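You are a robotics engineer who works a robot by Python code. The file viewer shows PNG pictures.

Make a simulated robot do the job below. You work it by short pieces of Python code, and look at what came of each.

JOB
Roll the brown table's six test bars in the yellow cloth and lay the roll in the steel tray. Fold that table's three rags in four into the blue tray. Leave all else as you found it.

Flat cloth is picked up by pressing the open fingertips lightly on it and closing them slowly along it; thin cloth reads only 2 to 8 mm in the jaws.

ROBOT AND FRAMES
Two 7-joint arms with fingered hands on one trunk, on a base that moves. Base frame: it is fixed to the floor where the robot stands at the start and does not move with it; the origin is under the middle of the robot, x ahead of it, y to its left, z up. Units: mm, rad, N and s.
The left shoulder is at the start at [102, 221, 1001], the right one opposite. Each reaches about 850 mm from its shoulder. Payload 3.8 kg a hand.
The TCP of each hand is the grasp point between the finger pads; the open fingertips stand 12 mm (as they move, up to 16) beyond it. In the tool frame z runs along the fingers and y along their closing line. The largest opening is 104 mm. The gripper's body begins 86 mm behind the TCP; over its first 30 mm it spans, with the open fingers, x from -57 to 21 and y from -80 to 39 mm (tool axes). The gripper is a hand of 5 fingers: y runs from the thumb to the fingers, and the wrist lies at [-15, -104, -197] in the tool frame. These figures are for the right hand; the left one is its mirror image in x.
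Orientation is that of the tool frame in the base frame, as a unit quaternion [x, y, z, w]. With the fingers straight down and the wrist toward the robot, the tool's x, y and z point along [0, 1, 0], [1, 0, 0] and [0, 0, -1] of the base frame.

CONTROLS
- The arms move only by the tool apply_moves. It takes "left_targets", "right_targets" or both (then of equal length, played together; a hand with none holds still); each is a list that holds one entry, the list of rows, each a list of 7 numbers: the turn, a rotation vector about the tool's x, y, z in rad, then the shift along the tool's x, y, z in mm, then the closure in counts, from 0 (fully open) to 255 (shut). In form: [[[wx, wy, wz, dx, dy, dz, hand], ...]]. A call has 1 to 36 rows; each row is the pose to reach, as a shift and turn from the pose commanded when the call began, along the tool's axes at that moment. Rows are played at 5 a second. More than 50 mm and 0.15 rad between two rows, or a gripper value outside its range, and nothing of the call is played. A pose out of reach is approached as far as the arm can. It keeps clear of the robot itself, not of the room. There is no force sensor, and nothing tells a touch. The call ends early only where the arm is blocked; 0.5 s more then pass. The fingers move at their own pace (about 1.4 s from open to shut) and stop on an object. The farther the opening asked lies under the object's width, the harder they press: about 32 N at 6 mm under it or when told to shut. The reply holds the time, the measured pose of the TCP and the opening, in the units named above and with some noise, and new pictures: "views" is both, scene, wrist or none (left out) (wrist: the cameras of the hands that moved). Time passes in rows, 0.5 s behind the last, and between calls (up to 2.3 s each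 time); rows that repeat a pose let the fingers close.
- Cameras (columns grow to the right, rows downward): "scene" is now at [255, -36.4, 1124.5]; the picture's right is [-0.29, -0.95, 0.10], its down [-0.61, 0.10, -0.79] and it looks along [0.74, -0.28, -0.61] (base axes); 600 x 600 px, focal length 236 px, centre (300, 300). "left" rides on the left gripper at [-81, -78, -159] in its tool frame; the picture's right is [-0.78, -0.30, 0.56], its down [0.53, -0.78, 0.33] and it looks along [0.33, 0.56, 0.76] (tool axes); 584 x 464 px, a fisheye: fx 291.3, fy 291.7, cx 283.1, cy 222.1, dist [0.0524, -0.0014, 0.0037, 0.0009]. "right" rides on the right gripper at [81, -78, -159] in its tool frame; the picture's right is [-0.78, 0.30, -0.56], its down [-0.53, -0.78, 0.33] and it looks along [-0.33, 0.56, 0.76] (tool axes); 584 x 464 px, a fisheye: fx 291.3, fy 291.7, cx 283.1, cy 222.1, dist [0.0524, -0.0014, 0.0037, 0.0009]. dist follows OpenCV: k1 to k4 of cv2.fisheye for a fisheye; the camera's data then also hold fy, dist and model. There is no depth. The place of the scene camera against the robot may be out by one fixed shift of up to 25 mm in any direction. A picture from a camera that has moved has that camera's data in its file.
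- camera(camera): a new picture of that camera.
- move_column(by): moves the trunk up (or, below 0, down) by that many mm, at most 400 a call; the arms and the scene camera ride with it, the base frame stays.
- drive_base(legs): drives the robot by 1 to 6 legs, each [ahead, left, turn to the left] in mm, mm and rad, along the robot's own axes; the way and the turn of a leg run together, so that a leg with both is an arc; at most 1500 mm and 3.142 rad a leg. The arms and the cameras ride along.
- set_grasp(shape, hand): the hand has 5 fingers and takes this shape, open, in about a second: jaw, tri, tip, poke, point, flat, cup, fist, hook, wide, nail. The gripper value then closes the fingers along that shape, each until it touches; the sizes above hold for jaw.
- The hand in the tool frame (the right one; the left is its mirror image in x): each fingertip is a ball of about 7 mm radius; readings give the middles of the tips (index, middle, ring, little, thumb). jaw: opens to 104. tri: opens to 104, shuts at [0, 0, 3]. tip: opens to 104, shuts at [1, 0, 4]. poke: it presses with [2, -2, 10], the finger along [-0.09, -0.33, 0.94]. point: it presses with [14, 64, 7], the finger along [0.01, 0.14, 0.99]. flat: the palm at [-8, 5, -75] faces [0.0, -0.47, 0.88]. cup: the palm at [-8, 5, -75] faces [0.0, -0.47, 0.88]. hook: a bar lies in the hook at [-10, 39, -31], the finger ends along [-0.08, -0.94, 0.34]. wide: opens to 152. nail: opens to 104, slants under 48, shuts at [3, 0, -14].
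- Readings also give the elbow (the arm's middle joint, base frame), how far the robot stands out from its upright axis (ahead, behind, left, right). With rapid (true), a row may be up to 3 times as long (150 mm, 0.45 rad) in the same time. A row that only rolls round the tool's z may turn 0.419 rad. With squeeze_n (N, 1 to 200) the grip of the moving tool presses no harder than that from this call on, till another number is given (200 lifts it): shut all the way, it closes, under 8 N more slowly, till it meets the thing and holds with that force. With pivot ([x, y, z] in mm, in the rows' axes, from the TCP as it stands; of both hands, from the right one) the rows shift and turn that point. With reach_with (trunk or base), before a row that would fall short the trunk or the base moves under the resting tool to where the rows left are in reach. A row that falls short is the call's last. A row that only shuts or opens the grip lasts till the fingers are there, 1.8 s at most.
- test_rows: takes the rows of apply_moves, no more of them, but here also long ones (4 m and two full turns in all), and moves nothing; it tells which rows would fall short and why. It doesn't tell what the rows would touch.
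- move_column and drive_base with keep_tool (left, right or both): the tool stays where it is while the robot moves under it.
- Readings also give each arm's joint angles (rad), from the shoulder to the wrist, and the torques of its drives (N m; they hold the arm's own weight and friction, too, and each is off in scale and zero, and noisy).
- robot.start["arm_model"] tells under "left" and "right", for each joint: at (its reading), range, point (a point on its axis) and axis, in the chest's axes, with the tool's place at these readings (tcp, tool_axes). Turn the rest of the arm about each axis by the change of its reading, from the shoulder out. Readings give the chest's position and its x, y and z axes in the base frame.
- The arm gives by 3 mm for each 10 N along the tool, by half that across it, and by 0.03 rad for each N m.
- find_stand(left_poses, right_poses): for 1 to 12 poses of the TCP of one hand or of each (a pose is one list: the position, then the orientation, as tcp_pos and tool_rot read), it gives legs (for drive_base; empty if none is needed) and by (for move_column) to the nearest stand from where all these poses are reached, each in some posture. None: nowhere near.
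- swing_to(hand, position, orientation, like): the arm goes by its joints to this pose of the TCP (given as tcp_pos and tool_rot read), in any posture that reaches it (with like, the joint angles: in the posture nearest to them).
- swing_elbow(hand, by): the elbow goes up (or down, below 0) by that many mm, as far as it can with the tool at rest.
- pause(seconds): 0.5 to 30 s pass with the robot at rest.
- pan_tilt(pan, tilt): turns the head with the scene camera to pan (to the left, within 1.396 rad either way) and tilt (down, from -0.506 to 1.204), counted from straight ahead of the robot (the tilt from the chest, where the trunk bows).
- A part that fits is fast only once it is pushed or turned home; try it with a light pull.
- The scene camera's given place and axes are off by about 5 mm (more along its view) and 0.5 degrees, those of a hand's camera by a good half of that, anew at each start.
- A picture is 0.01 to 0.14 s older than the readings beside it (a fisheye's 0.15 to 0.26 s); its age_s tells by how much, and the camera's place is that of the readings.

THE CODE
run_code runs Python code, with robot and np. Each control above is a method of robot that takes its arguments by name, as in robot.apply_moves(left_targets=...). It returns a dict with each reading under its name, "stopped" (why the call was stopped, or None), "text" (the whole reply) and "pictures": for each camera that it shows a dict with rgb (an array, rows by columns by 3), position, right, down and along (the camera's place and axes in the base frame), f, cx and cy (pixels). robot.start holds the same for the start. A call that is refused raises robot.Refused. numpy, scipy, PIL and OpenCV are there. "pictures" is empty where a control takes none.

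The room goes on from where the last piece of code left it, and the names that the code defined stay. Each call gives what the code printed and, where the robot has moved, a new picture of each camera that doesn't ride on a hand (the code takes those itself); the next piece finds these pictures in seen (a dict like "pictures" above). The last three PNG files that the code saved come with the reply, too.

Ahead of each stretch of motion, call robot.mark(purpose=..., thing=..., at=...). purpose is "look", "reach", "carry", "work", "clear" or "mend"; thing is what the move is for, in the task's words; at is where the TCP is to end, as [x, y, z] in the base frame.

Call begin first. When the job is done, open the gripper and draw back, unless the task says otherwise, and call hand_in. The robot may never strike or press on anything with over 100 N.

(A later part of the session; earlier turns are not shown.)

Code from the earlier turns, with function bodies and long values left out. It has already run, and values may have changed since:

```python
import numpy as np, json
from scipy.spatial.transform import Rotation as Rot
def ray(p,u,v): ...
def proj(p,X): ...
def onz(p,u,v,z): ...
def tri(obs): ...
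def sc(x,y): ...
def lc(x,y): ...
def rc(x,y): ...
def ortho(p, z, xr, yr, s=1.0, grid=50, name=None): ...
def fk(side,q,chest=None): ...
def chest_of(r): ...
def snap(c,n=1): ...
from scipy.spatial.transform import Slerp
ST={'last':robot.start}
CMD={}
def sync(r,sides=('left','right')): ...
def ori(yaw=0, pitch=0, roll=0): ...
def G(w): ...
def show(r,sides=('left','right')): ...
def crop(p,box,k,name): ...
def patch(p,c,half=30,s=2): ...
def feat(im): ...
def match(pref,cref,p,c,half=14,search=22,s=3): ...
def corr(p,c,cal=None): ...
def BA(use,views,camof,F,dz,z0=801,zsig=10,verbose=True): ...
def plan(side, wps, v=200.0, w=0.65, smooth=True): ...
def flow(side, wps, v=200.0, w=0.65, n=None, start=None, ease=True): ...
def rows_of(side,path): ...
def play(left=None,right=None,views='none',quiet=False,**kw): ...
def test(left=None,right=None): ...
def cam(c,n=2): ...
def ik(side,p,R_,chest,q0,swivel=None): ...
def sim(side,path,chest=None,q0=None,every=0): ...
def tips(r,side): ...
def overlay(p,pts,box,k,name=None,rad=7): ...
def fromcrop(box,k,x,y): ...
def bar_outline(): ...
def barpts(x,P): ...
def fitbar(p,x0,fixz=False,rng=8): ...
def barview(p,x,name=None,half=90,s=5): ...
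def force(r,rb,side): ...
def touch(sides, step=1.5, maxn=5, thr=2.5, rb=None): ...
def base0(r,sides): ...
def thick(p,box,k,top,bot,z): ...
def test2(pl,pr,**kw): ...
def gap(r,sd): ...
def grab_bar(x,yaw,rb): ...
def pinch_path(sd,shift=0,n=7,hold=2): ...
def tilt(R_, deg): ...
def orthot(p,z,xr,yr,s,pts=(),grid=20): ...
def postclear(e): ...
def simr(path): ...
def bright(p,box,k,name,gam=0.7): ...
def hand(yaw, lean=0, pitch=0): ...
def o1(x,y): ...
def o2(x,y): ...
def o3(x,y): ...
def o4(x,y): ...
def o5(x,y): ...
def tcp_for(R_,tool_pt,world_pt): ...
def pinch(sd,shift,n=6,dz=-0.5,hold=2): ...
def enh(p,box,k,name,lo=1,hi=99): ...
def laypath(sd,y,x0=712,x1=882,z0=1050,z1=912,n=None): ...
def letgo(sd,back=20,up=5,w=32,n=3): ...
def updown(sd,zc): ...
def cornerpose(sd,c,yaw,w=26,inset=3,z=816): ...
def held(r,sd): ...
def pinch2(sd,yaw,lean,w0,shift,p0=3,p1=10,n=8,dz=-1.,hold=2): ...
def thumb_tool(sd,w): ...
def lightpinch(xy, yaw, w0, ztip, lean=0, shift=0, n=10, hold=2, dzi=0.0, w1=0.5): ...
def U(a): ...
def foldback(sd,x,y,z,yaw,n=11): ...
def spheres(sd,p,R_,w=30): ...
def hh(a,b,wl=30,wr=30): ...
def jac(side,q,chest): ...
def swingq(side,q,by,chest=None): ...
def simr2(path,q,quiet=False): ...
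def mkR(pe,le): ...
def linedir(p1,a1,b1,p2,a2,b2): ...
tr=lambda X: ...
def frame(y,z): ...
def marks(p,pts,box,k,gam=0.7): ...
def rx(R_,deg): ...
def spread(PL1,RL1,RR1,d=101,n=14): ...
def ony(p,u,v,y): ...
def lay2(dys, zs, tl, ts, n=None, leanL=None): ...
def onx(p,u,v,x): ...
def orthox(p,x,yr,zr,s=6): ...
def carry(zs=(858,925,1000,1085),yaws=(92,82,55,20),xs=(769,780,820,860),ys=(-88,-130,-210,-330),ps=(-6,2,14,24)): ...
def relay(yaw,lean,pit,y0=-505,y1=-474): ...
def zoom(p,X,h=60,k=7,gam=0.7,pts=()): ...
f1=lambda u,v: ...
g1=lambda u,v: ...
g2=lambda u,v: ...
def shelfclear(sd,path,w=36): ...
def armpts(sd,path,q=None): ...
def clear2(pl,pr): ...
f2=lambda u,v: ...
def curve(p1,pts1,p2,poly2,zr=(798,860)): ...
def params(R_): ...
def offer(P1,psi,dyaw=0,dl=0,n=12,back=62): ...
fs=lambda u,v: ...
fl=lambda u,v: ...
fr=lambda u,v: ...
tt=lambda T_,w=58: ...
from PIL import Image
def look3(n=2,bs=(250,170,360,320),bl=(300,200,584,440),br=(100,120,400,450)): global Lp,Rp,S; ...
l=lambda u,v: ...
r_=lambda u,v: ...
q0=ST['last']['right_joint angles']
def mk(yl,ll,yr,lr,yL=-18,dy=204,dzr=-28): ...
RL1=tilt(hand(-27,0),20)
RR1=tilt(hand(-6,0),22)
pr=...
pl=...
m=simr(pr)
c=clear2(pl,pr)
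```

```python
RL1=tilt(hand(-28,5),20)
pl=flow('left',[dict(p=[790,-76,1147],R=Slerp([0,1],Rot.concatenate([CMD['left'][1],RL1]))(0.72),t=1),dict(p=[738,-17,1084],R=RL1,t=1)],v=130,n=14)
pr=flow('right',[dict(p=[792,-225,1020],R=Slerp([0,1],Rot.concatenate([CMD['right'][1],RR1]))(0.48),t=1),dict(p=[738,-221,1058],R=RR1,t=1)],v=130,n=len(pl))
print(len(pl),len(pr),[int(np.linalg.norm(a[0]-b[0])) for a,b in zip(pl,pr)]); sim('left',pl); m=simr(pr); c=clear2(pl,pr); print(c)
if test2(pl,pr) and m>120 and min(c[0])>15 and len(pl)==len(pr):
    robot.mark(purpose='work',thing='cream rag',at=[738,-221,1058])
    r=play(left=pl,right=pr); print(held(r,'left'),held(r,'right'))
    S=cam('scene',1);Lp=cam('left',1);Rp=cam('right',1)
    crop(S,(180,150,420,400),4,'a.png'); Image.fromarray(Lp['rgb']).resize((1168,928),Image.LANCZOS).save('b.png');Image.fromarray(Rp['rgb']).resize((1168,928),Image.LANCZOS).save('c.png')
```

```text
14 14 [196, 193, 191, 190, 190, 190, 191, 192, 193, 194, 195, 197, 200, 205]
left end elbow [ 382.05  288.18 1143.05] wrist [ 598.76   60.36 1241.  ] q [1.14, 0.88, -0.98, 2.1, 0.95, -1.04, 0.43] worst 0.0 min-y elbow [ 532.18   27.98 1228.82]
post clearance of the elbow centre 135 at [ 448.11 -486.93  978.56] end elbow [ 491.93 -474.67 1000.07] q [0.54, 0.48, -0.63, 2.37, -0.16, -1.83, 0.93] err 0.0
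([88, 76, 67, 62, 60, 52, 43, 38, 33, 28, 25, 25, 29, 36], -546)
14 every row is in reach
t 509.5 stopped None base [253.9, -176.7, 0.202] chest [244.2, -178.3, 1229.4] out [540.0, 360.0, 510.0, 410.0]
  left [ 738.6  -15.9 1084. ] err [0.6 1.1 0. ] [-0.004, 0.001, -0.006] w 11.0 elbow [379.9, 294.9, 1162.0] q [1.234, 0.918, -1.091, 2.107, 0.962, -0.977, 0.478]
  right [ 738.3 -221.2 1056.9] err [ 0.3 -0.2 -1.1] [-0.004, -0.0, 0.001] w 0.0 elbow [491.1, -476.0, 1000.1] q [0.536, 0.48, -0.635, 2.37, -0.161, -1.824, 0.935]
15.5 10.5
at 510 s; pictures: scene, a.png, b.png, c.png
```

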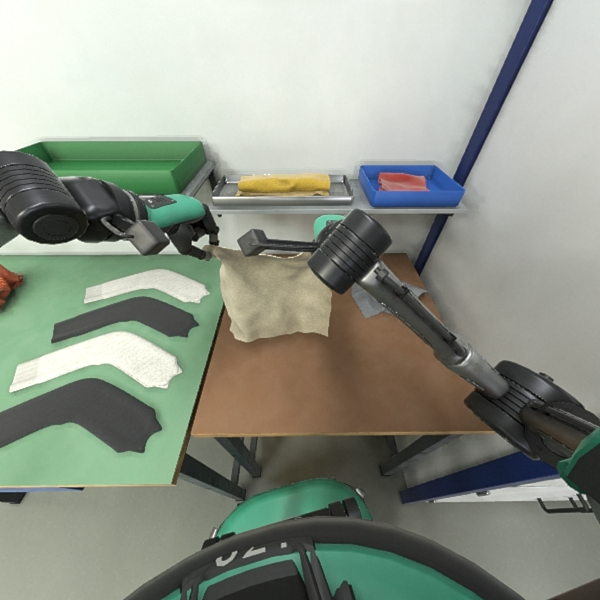

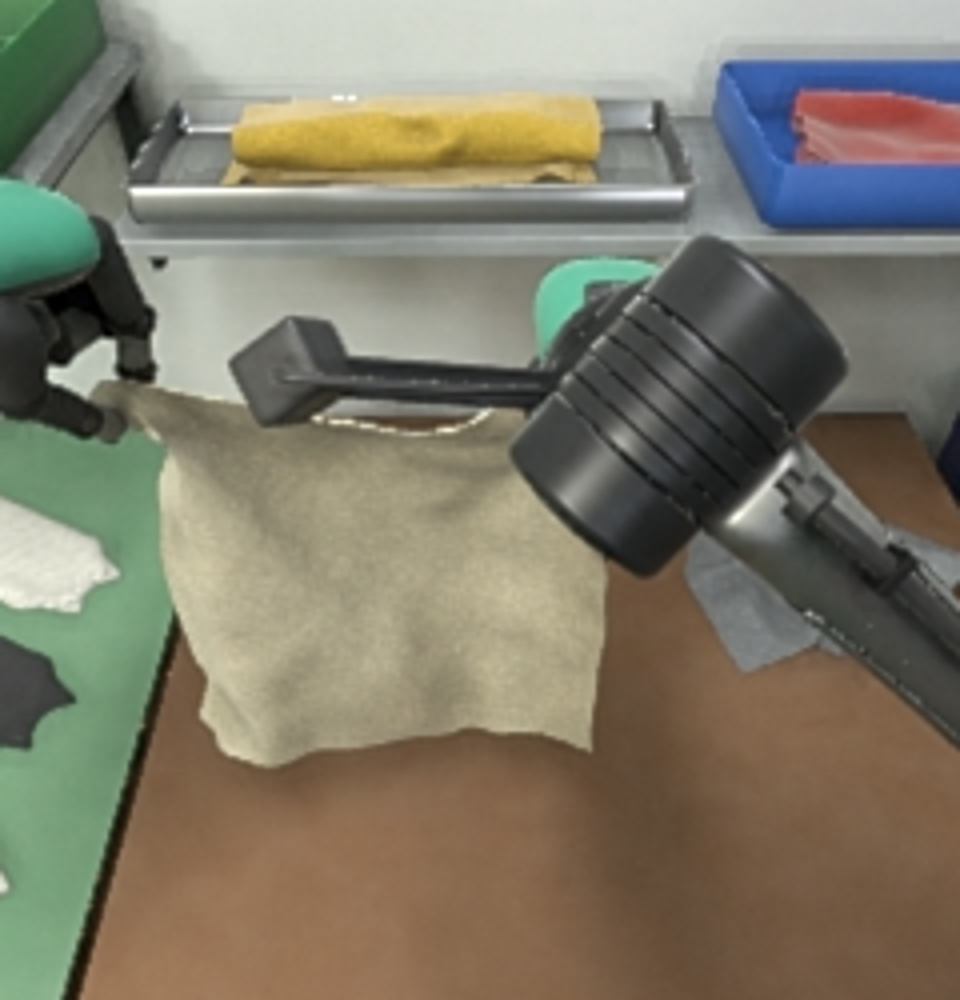

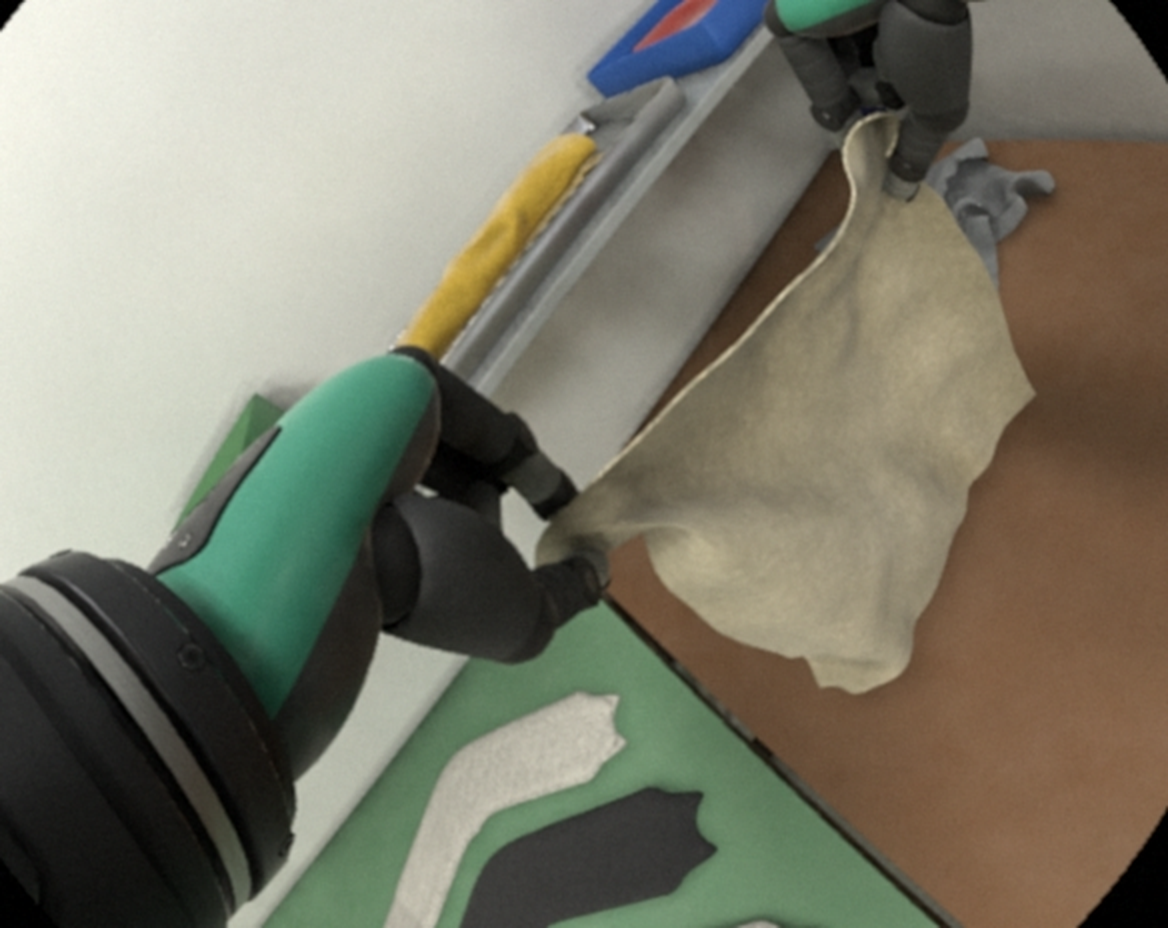

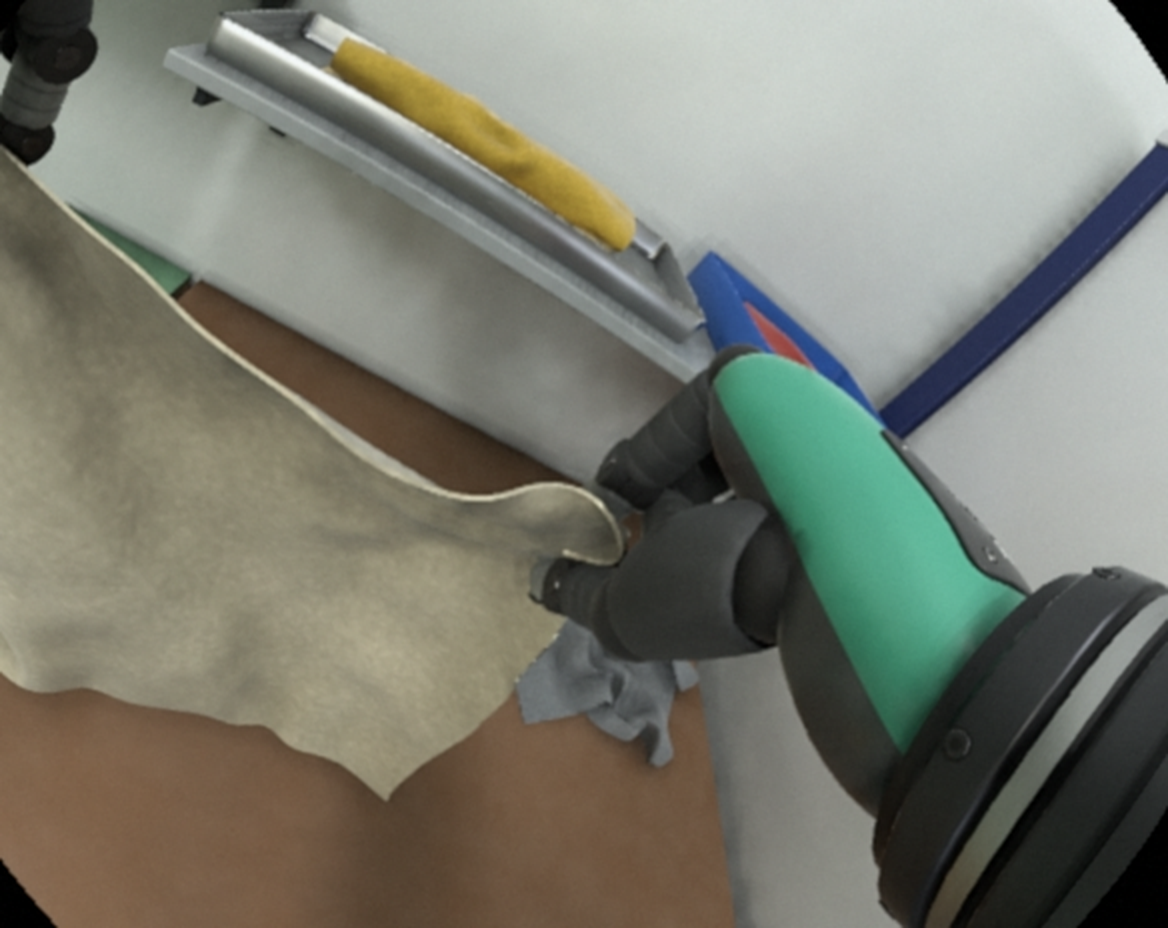

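```python
S=cam('scene',4);Lp=cam('left',3);Rp=cam('right',3)
crop(S,(190,225,350,360),7,'a.png'); crop(Lp,(250,40,540,370),4,'b.png'); crop(Rp,(0,60,340,420),3,'c.png')
print(ST['last']['right_fingertips'],ST['last']['left_fingertips'],Lp['position'],Rp['position'],S['position'])
```

```text
[[1.9, 4.4, 4.4], [-9.1, -2.2, -59.0], [-24.6, -4.0, -66.2], [-37.5, -5.1, -69.9], [-0.7, -6.1, 3.4]] [[-2.9, 7.6, 2.0], [8.9, -3.1, -57.8], [25.0, -3.9, -65.5], [37.5, -6.4, -71.3], [-0.5, -7.9, 0.6]] [ 584.83  -38.5  1204.1 ] [ 617.1  -132.65 1179.38] [ 381.33 -176.61 1331.33]
at 513 s; pictures: a.png, b.png, c.png
```

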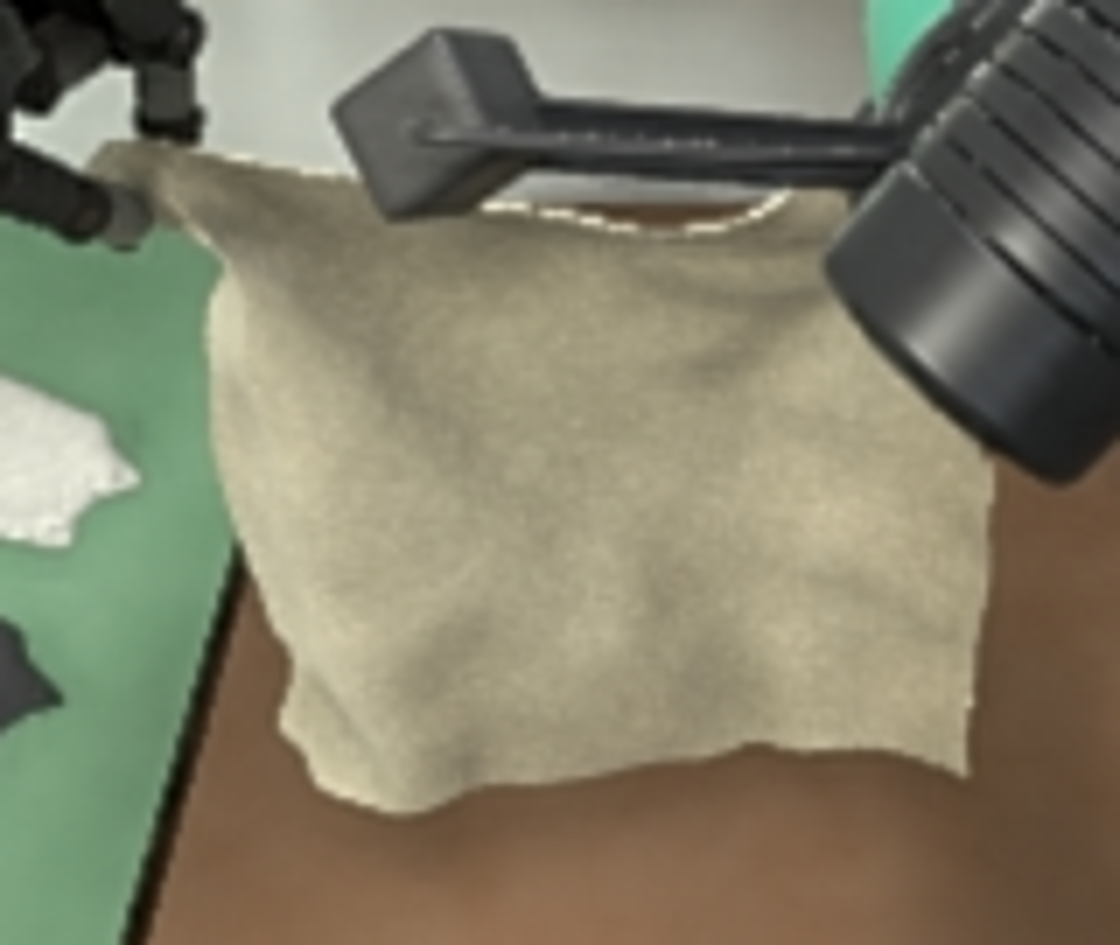

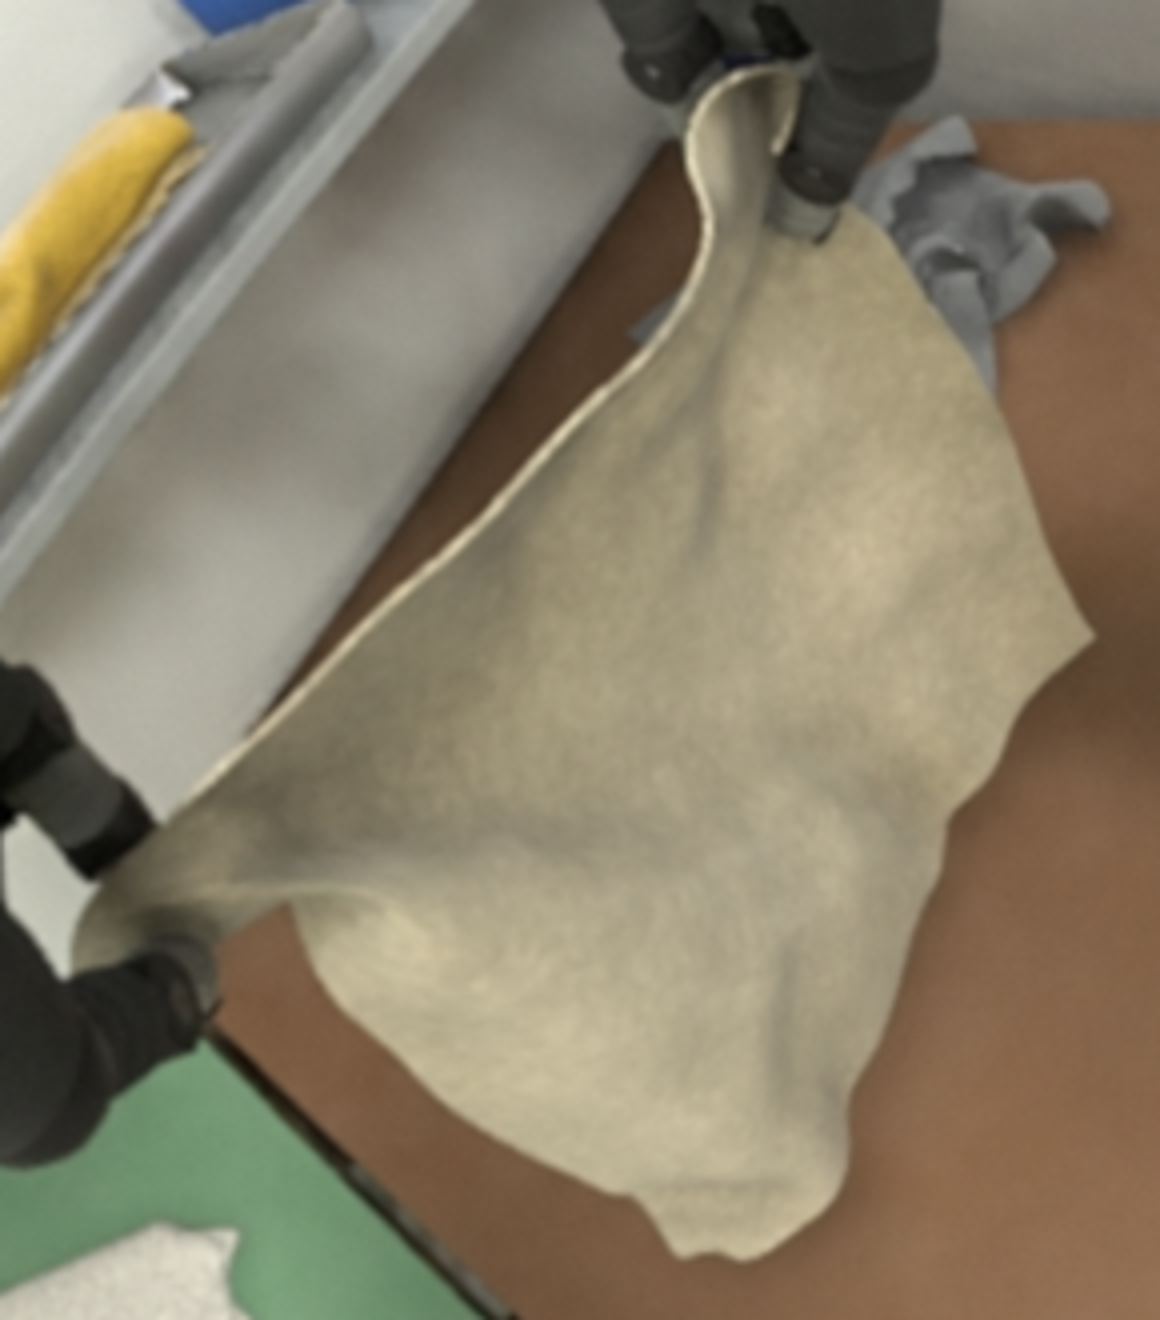

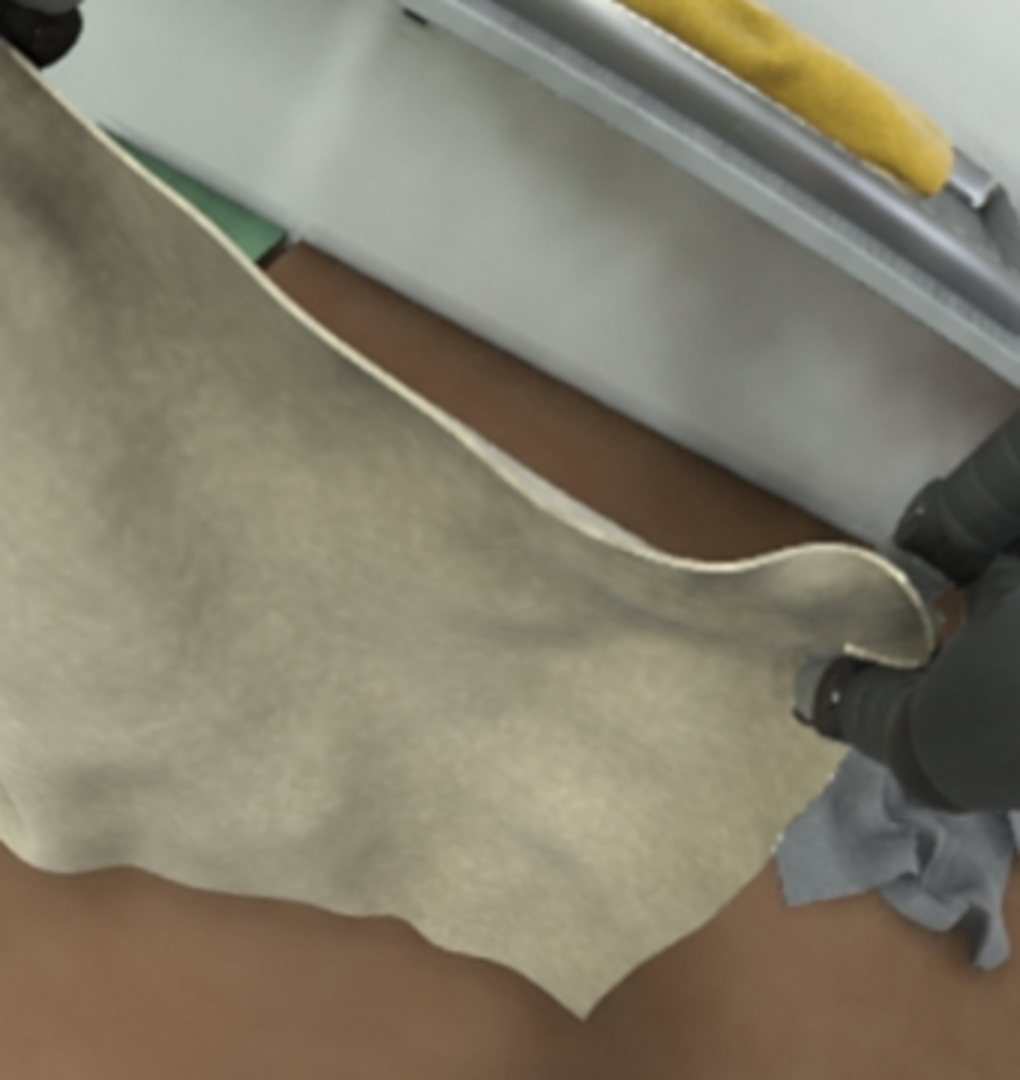

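```python
s_=lambda u,v:(190+u/7-0.5,225+v/7-0.5); l=lambda u,v:(250+u/4-0.5,40+v/4-0.5); r_=lambda u,v:(u/3-0.5,60+v/3-0.5)
print('c3',tri([(S,*s_(966,776)),(Lp,*l(1096,636)),(Rp,*r_(584,1020))]))
print('kink',tri([(S,*s_(755,745)),(Lp,*l(950,815)),(Rp,*r_(395,917))]))
print('notch',tri([(S,*s_(470,790)),(Lp,*l(850,1095)),(Rp,*r_(130,867))]))
print('c4?',tri([(S,*s_(282,728)),(Lp,*l(680,1258))]))
print('b',tri([(S,*s_(318,785)),(Lp,*l(748,1261))]))
print('n',tri([(S,*s_(292,660)),(Lp,*l(632,1197))]))
polyS=[s_(*a) for a in [(160,205),(222,262),(210,320),(213,430),(235,530),(262,600),(292,660),(282,728),(318,785),(400,813),(470,790)]]
print(curve(Lp,[l(*a) for a in [(230,935),(320,975),(380,1040),(450,1105),(540,1160),(632,1197),(825,1215)]],S,polyS,zr=(800,1090)))
```

```text
c3 (array([ 709.3 , -249.46,  857.75]), [1.8, 2.3, 2.5])
kink (array([ 728.85, -175.62,  850.77]), [2.2, 2.0, 2.8])
notch (array([705.68, -81.53, 860.55]), [1.5, 2.5, 3.2])
c4? (array([715.54, -17.22, 881.65]), [1.7, 1.7])
b (array([705.7 , -27.09, 862.3 ]), [1.8, 1.8])
n (array([728.78, -22.99, 902.05]), [0.9, 0.9])
[[ 768.13  -21.42 1041.25]
 [ 743.69  -26.52 1037.75]
 [ 739.09  -22.35 1016.75]
 [ 736.95  -18.36  986.  ]
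 [ 733.31  -18.17  945.75]
 [ 730.22  -22.09  897.5 ]
 [ 662.48  -45.69  960.  ]]
at 513 s; pictures: none, as the robot has not moved
```

```python
yL=-17; yR=-222
pl=flow('left',[dict(p=[740,yL,1040],t=0.45),dict(p=[790,yL,1012],t=0.5),dict(p=[845,yL,968],t=0.6),dict(p=[892,yL,908],R=tilt(hand(-26,0),27),t=0.75)],v=130,n=12)
pr=flow('right',[dict(p=[740,yR,1012],t=0.45),dict(p=[786,yR,983],t=0.5),dict(p=[836,yR,941],t=0.6),dict(p=[879,yR,883],R=tilt(hand(-2,0),27),t=0.75)],v=130,n=12)
print(len(pl),len(pr),[int(np.linalg.norm(a[0]-b[0])) for a,b in zip(pl,pr)]); sim('left',pl); m=simr(pr); c=clear2(pl,pr); print(c,shelfclear('left',pl,2),shelfclear('right',pr,2))
if test2(pl,pr) and m>110 and min(c[0])>15 and len(pl)==len(pr):
    robot.mark(purpose='work',thing='cream rag',at=[879,yR,883])
    r=play(left=pl,right=pr); print(held(r,'left'),held(r,'right'))
    S=cam('scene',3);Lp=cam('left',2);Rp=cam('right',2)
    ortho(S,802,(640,950),(-320,80),3,50,'a.png'); ortho(Lp,802,(640,950),(-320,80),3,50,'b.png'); Image.fromarray(Rp['rgb']).resize((1168,928),Image.LANCZOS).save('c.png')
```

```text
12 12 [206, 206, 206, 207, 207, 207, 207, 206, 206, 206, 206, 206]
left end elbow [ 439.31  202.63 1080.09] wrist [ 724.69   42.24 1044.07] q [1.02, 0.49, -1.2, 1.36, 0.49, -0.5, 0.4] worst 0.0 min-y elbow [ 439.31  202.63 1080.09]
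post clearance of the elbow centre 128 at [ 464.57 -494.49  991.16] end elbow [ 476.99 -478.47  991.98] q [0.48, 0.49, -0.71, 1.7, -0.32, -1.07, 1.14] err 0.0
([37, 37, 37, 37, 37, 36, 36, 35, 31, 27, 23, 20], -554) 30 71
12 every row is in reach
t 515.5 stopped None base [253.9, -176.8, 0.202] chest [244.3, -178.7, 1229.6] out [680.0, 360.0, 410.0, 420.0]
  left [893.  -17.3 908.3] err [ 1.  -0.3  0.3] [-0.004, -0.003, 0.004] w 11.0 elbow [439.0, 201.9, 1079.1] q [1.018, 0.49, -1.196, 1.361, 0.497, -0.496, 0.386]
  right [ 879.7 -222.5  881. ] err [ 0.7 -0.5 -2. ] [-0.003, 0.003, 0.001] w 0.0 elbow [477.1, -479.0, 992.1] q [0.48, 0.485, -0.714, 1.695, -0.325, -1.058, 1.145]
15.5 10.5
at 516 s; pictures: scene, a.png, b.png, c.png
```

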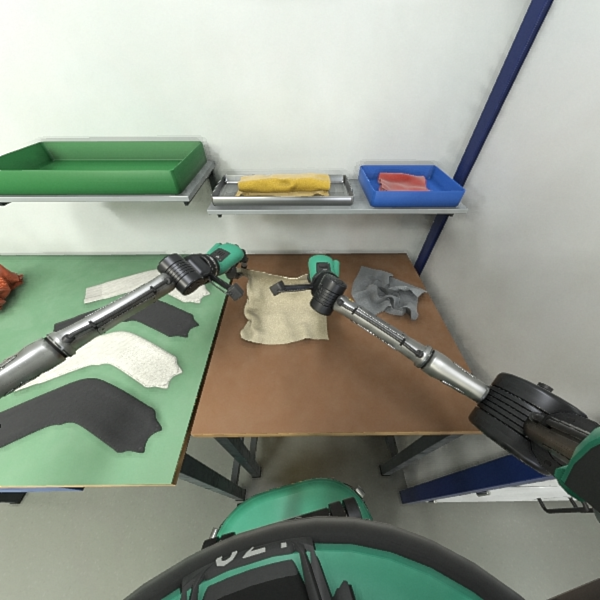

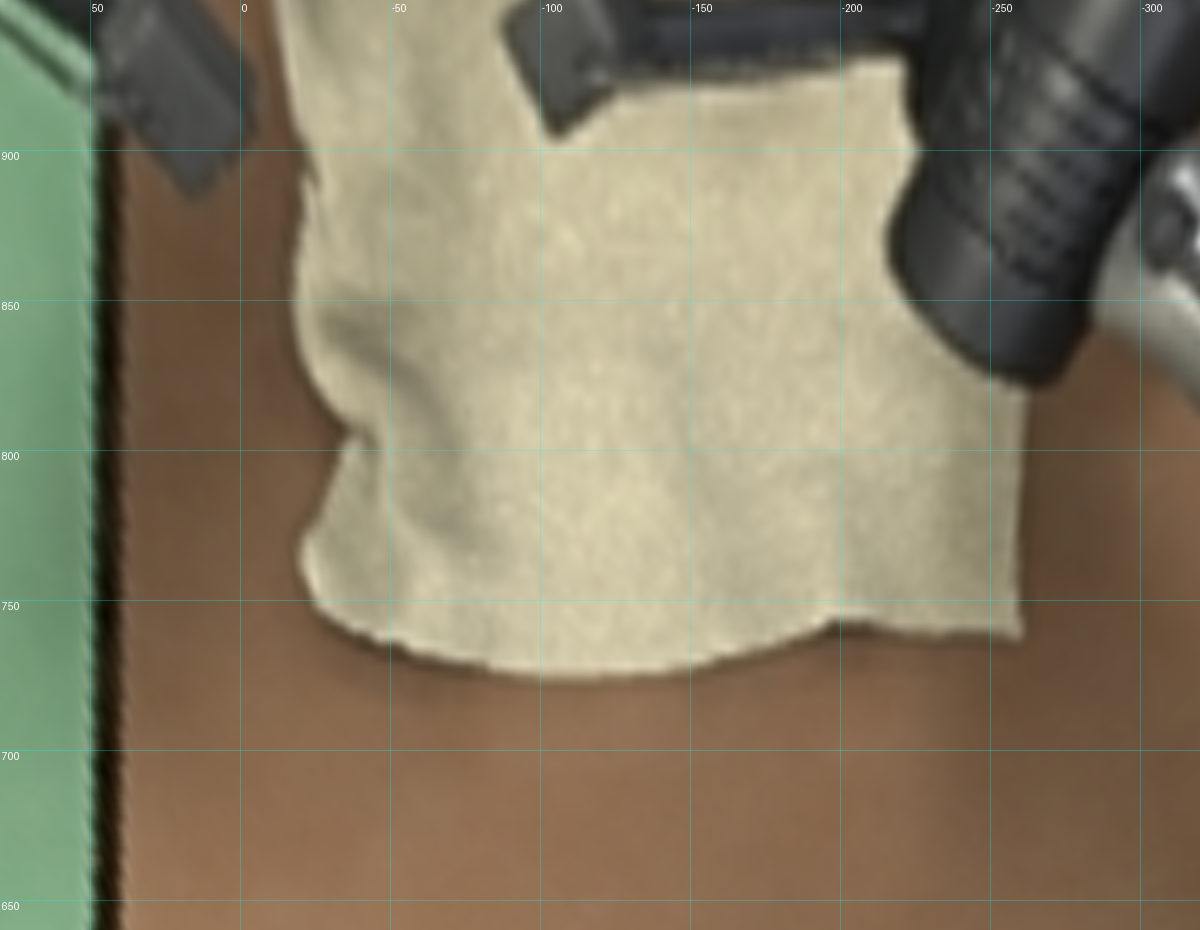

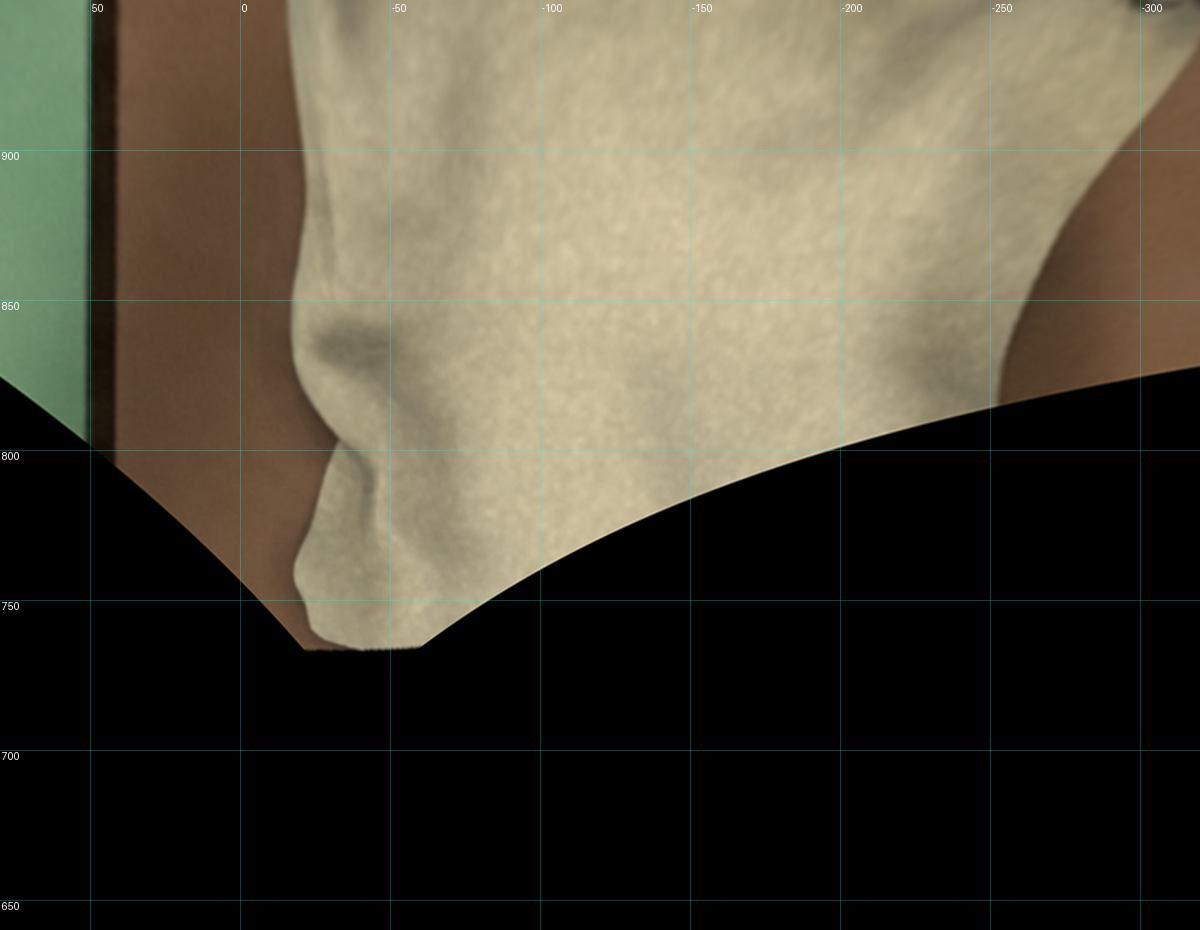

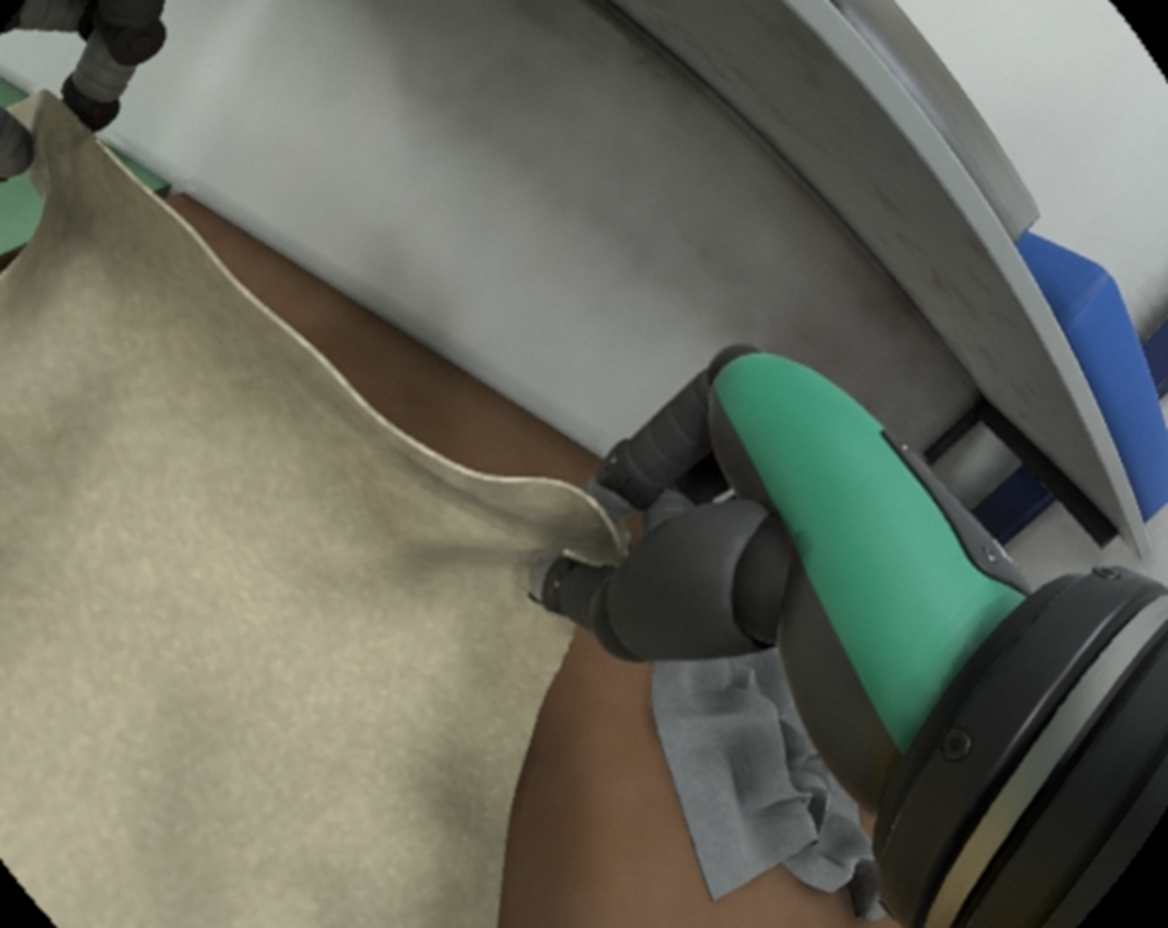

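```python
S=cam('scene',8);Lp=cam('left',4);Rp=cam('right',4)
enh(S,(225,290,305,355),14,'a.png',0.5,99.8)
print(proj(Lp,np.array([780,-30,802.])),Lp['position'],Rp['position'])
enh(Lp,(300,240,560,464),5,'b.png',0.5,99.8)
Image.fromarray(Lp['rgb']).resize((1168,928),Image.LANCZOS).save('c.png')
```

```text
[489.63 399.39] [723.04 -54.05 999.75] [ 742.67 -138.75  990.  ]
at 516 s; pictures: a.png, b.png, c.png
```

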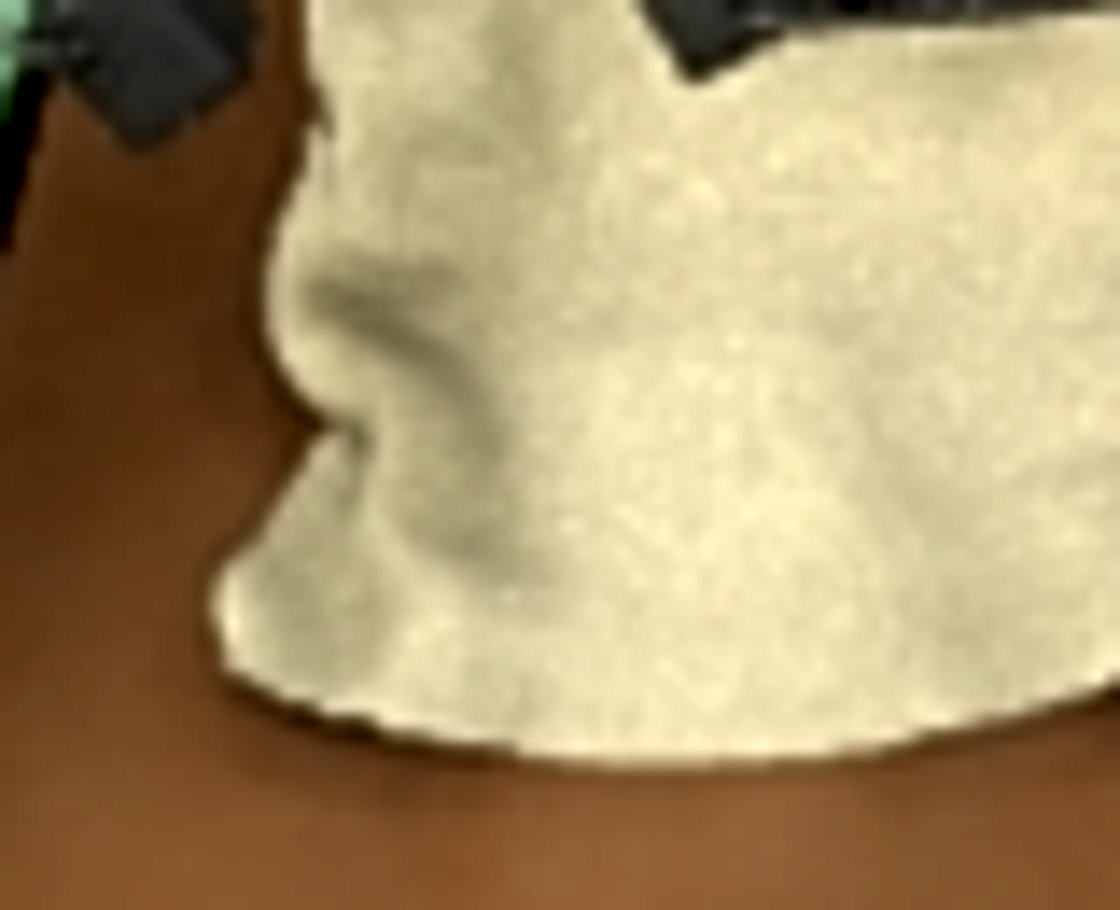

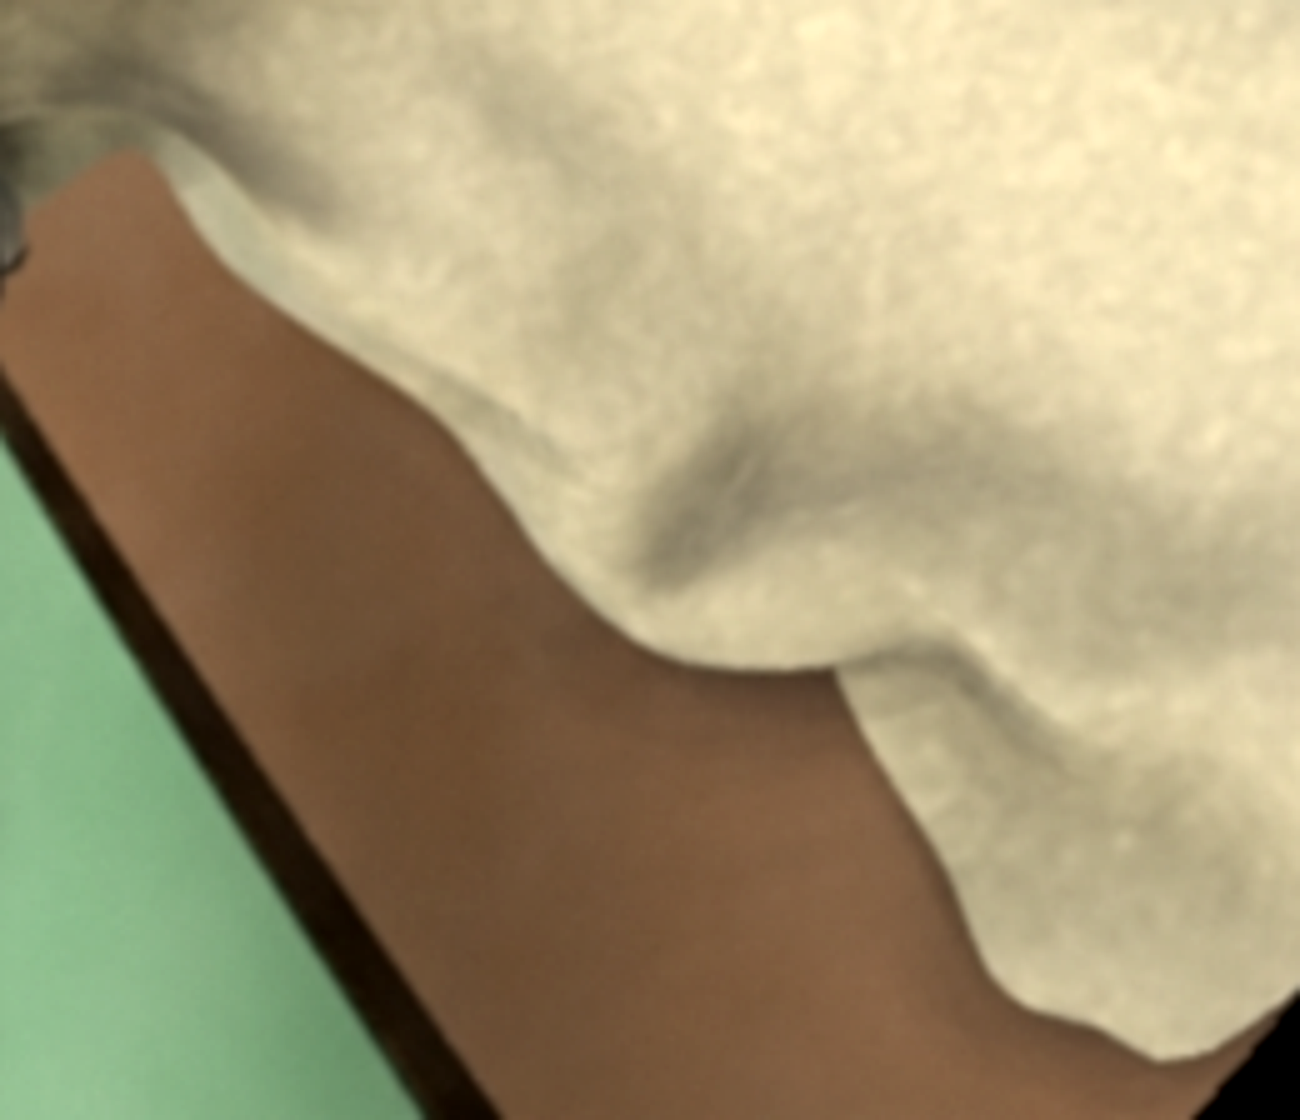

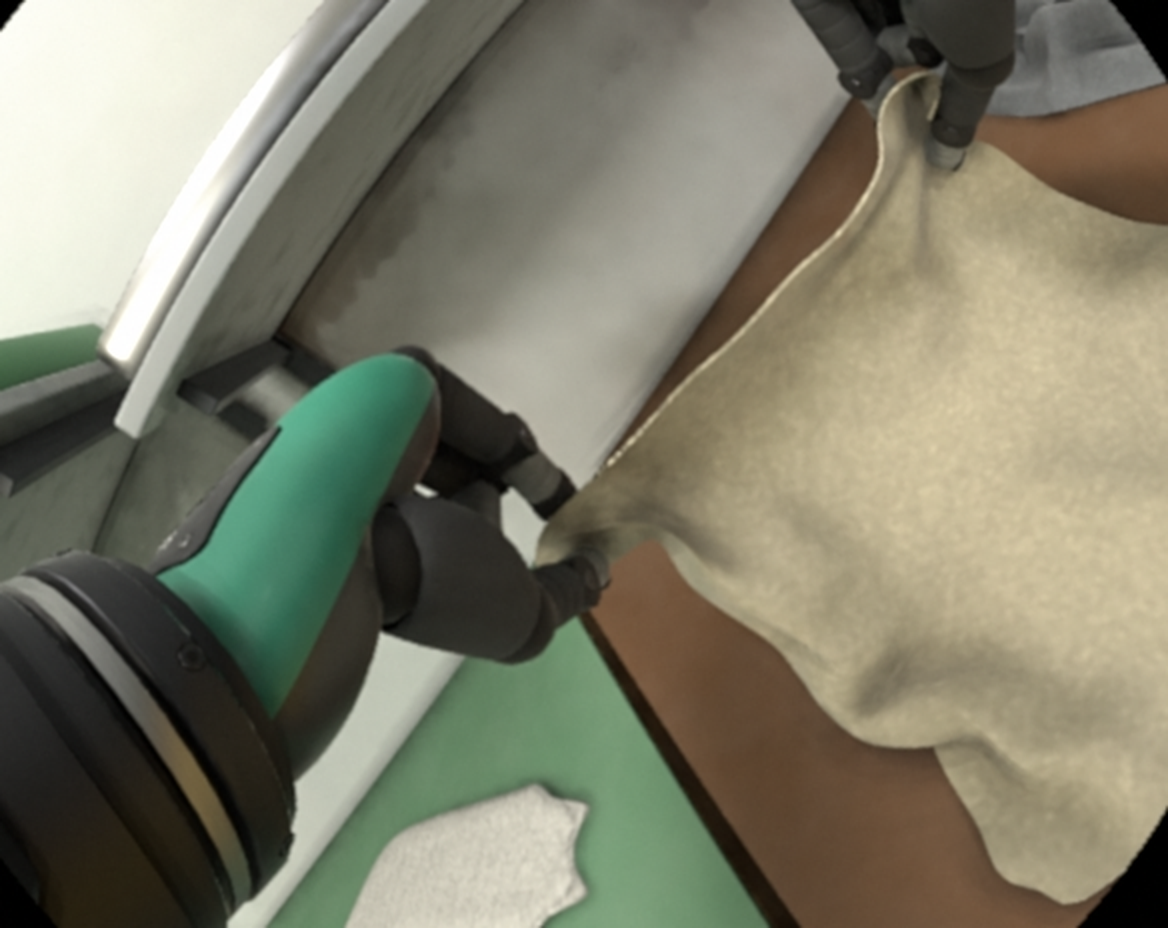

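```python
import itertools
res=[]
ch=chest_of(ST['last']); ql=ST['last']['left_joint angles']; qr=ST['last']['right_joint angles']
PLh=np.array([745,-5,1080.]); PRh=np.array([745,-222,1052.])
def armsph(sd,p,R_,q0):
    path=flow(sd,[dict(p=p,R=R_)],v=250,w=0.7)
    return path
candL={};candR={}
for yl,ll,tl in itertools.product((-45,-30,-15,0),(-20,-30,-40),(-10,5,20,35,50)):
    pa=flow('left',[dict(p=PLh,R=tilt(hand(yl,ll),tl))],v=240,w=0.7); q=ql
    for p,R_,g in pa: q,e,pts=ik('left',p,R_,ch,q)
    if e<1 and abs(q[5])<1.95: candL[(yl,ll,tl)]=armpts('left',pa)[-1]
for yr,lr,tr in itertools.product((-15,0,15),(0,-10),(5,20,35,50)):
    pa=flow('right',[dict(p=PRh,R=tilt(hand(yr,lr),tr))],v=240,w=0.7); m,q=simr2(pa,qr,True)
    if m>100 and abs(q[5])<1.95 and q[3]<2.5: candR[(yr,lr,tr)]=(armpts('right',pa)[-1],m)
for a,A in candL.items():
    for b,(B,m) in candR.items():
        c=(np.linalg.norm(A[:,None,:3]-B[None,:,:3],axis=2)-A[:,None,3]-B[None,:,3]).min()
        if c>8: res.append((a[1],-int(c),a,b,int(m)))
print(len(candL),list(candR))
for ll in(-40,-30,-20):
    for x in sorted([x for x in res if x[0]==ll])[:8]: print(x)
```

```text
57 [(-15, 0, 20), (-15, 0, 35), (-15, 0, 50), (-15, -10, 20), (-15, -10, 35), (-15, -10, 50), (0, 0, 5), (0, 0, 20), (0, 0, 35), (0, -10, 5), (15, 0, 5)]
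(-40, -100, (-45, -40, 50), (0, -10, 5), 118)
(-40, -92, (-30, -40, 50), (0, -10, 5), 118)
(-40, -90, (-45, -40, 35), (0, -10, 5), 118)
(-40, -90, (-45, -40, 50), (15, 0, 5), 110)
(-40, -85, (-15, -40, 50), (0, -10, 5), 118)
(-40, -84, (-45, -40, 20), (0, -10, 5), 118)
(-40, -84, (-30, -40, 35), (0, -10, 5), 118)
(-40, -84, (-30, -40, 50), (15, 0, 5), 110)
(-30, -102, (-45, -30, 50), (0, -10, 5), 118)
(-30, -93, (-45, -30, 50), (15, 0, 5), 110)
(-30, -93, (-30, -30, 50), (0, -10, 5), 118)
(-30, -92, (-45, -30, 35), (0, -10, 5), 118)
(-30, -88, (-15, -30, 50), (0, -10, 5), 118)
(-30, -87, (-45, -30, 5), (0, -10, 5), 118)
(-30, -87, (-45, -30, 20), (0, -10, 5), 118)
(-30, -86, (-30, -30, 35), (0, -10, 5), 118)
(-20, -105, (-45, -20, -10), (-15, -10, 50), 100)
(-20, -103, (-45, -20, 50), (0, -10, 5), 118)
(-20, -98, (-30, -20, 50), (0, -10, 5), 118)
(-20, -95, (-45, -20, 20), (0, -10, 5), 118)
(-20, -95, (-45, -20, 35), (0, -10, 5), 118)
(-20, -95, (-15, -20, 50), (0, -10, 5), 118)
(-20, -94, (-45, -20, 50), (15, 0, 5), 110)
(-20, -93, (-45, -20, 20), (15, 0, 5), 110)
at 516 s; pictures: none, as the robot has not moved
```

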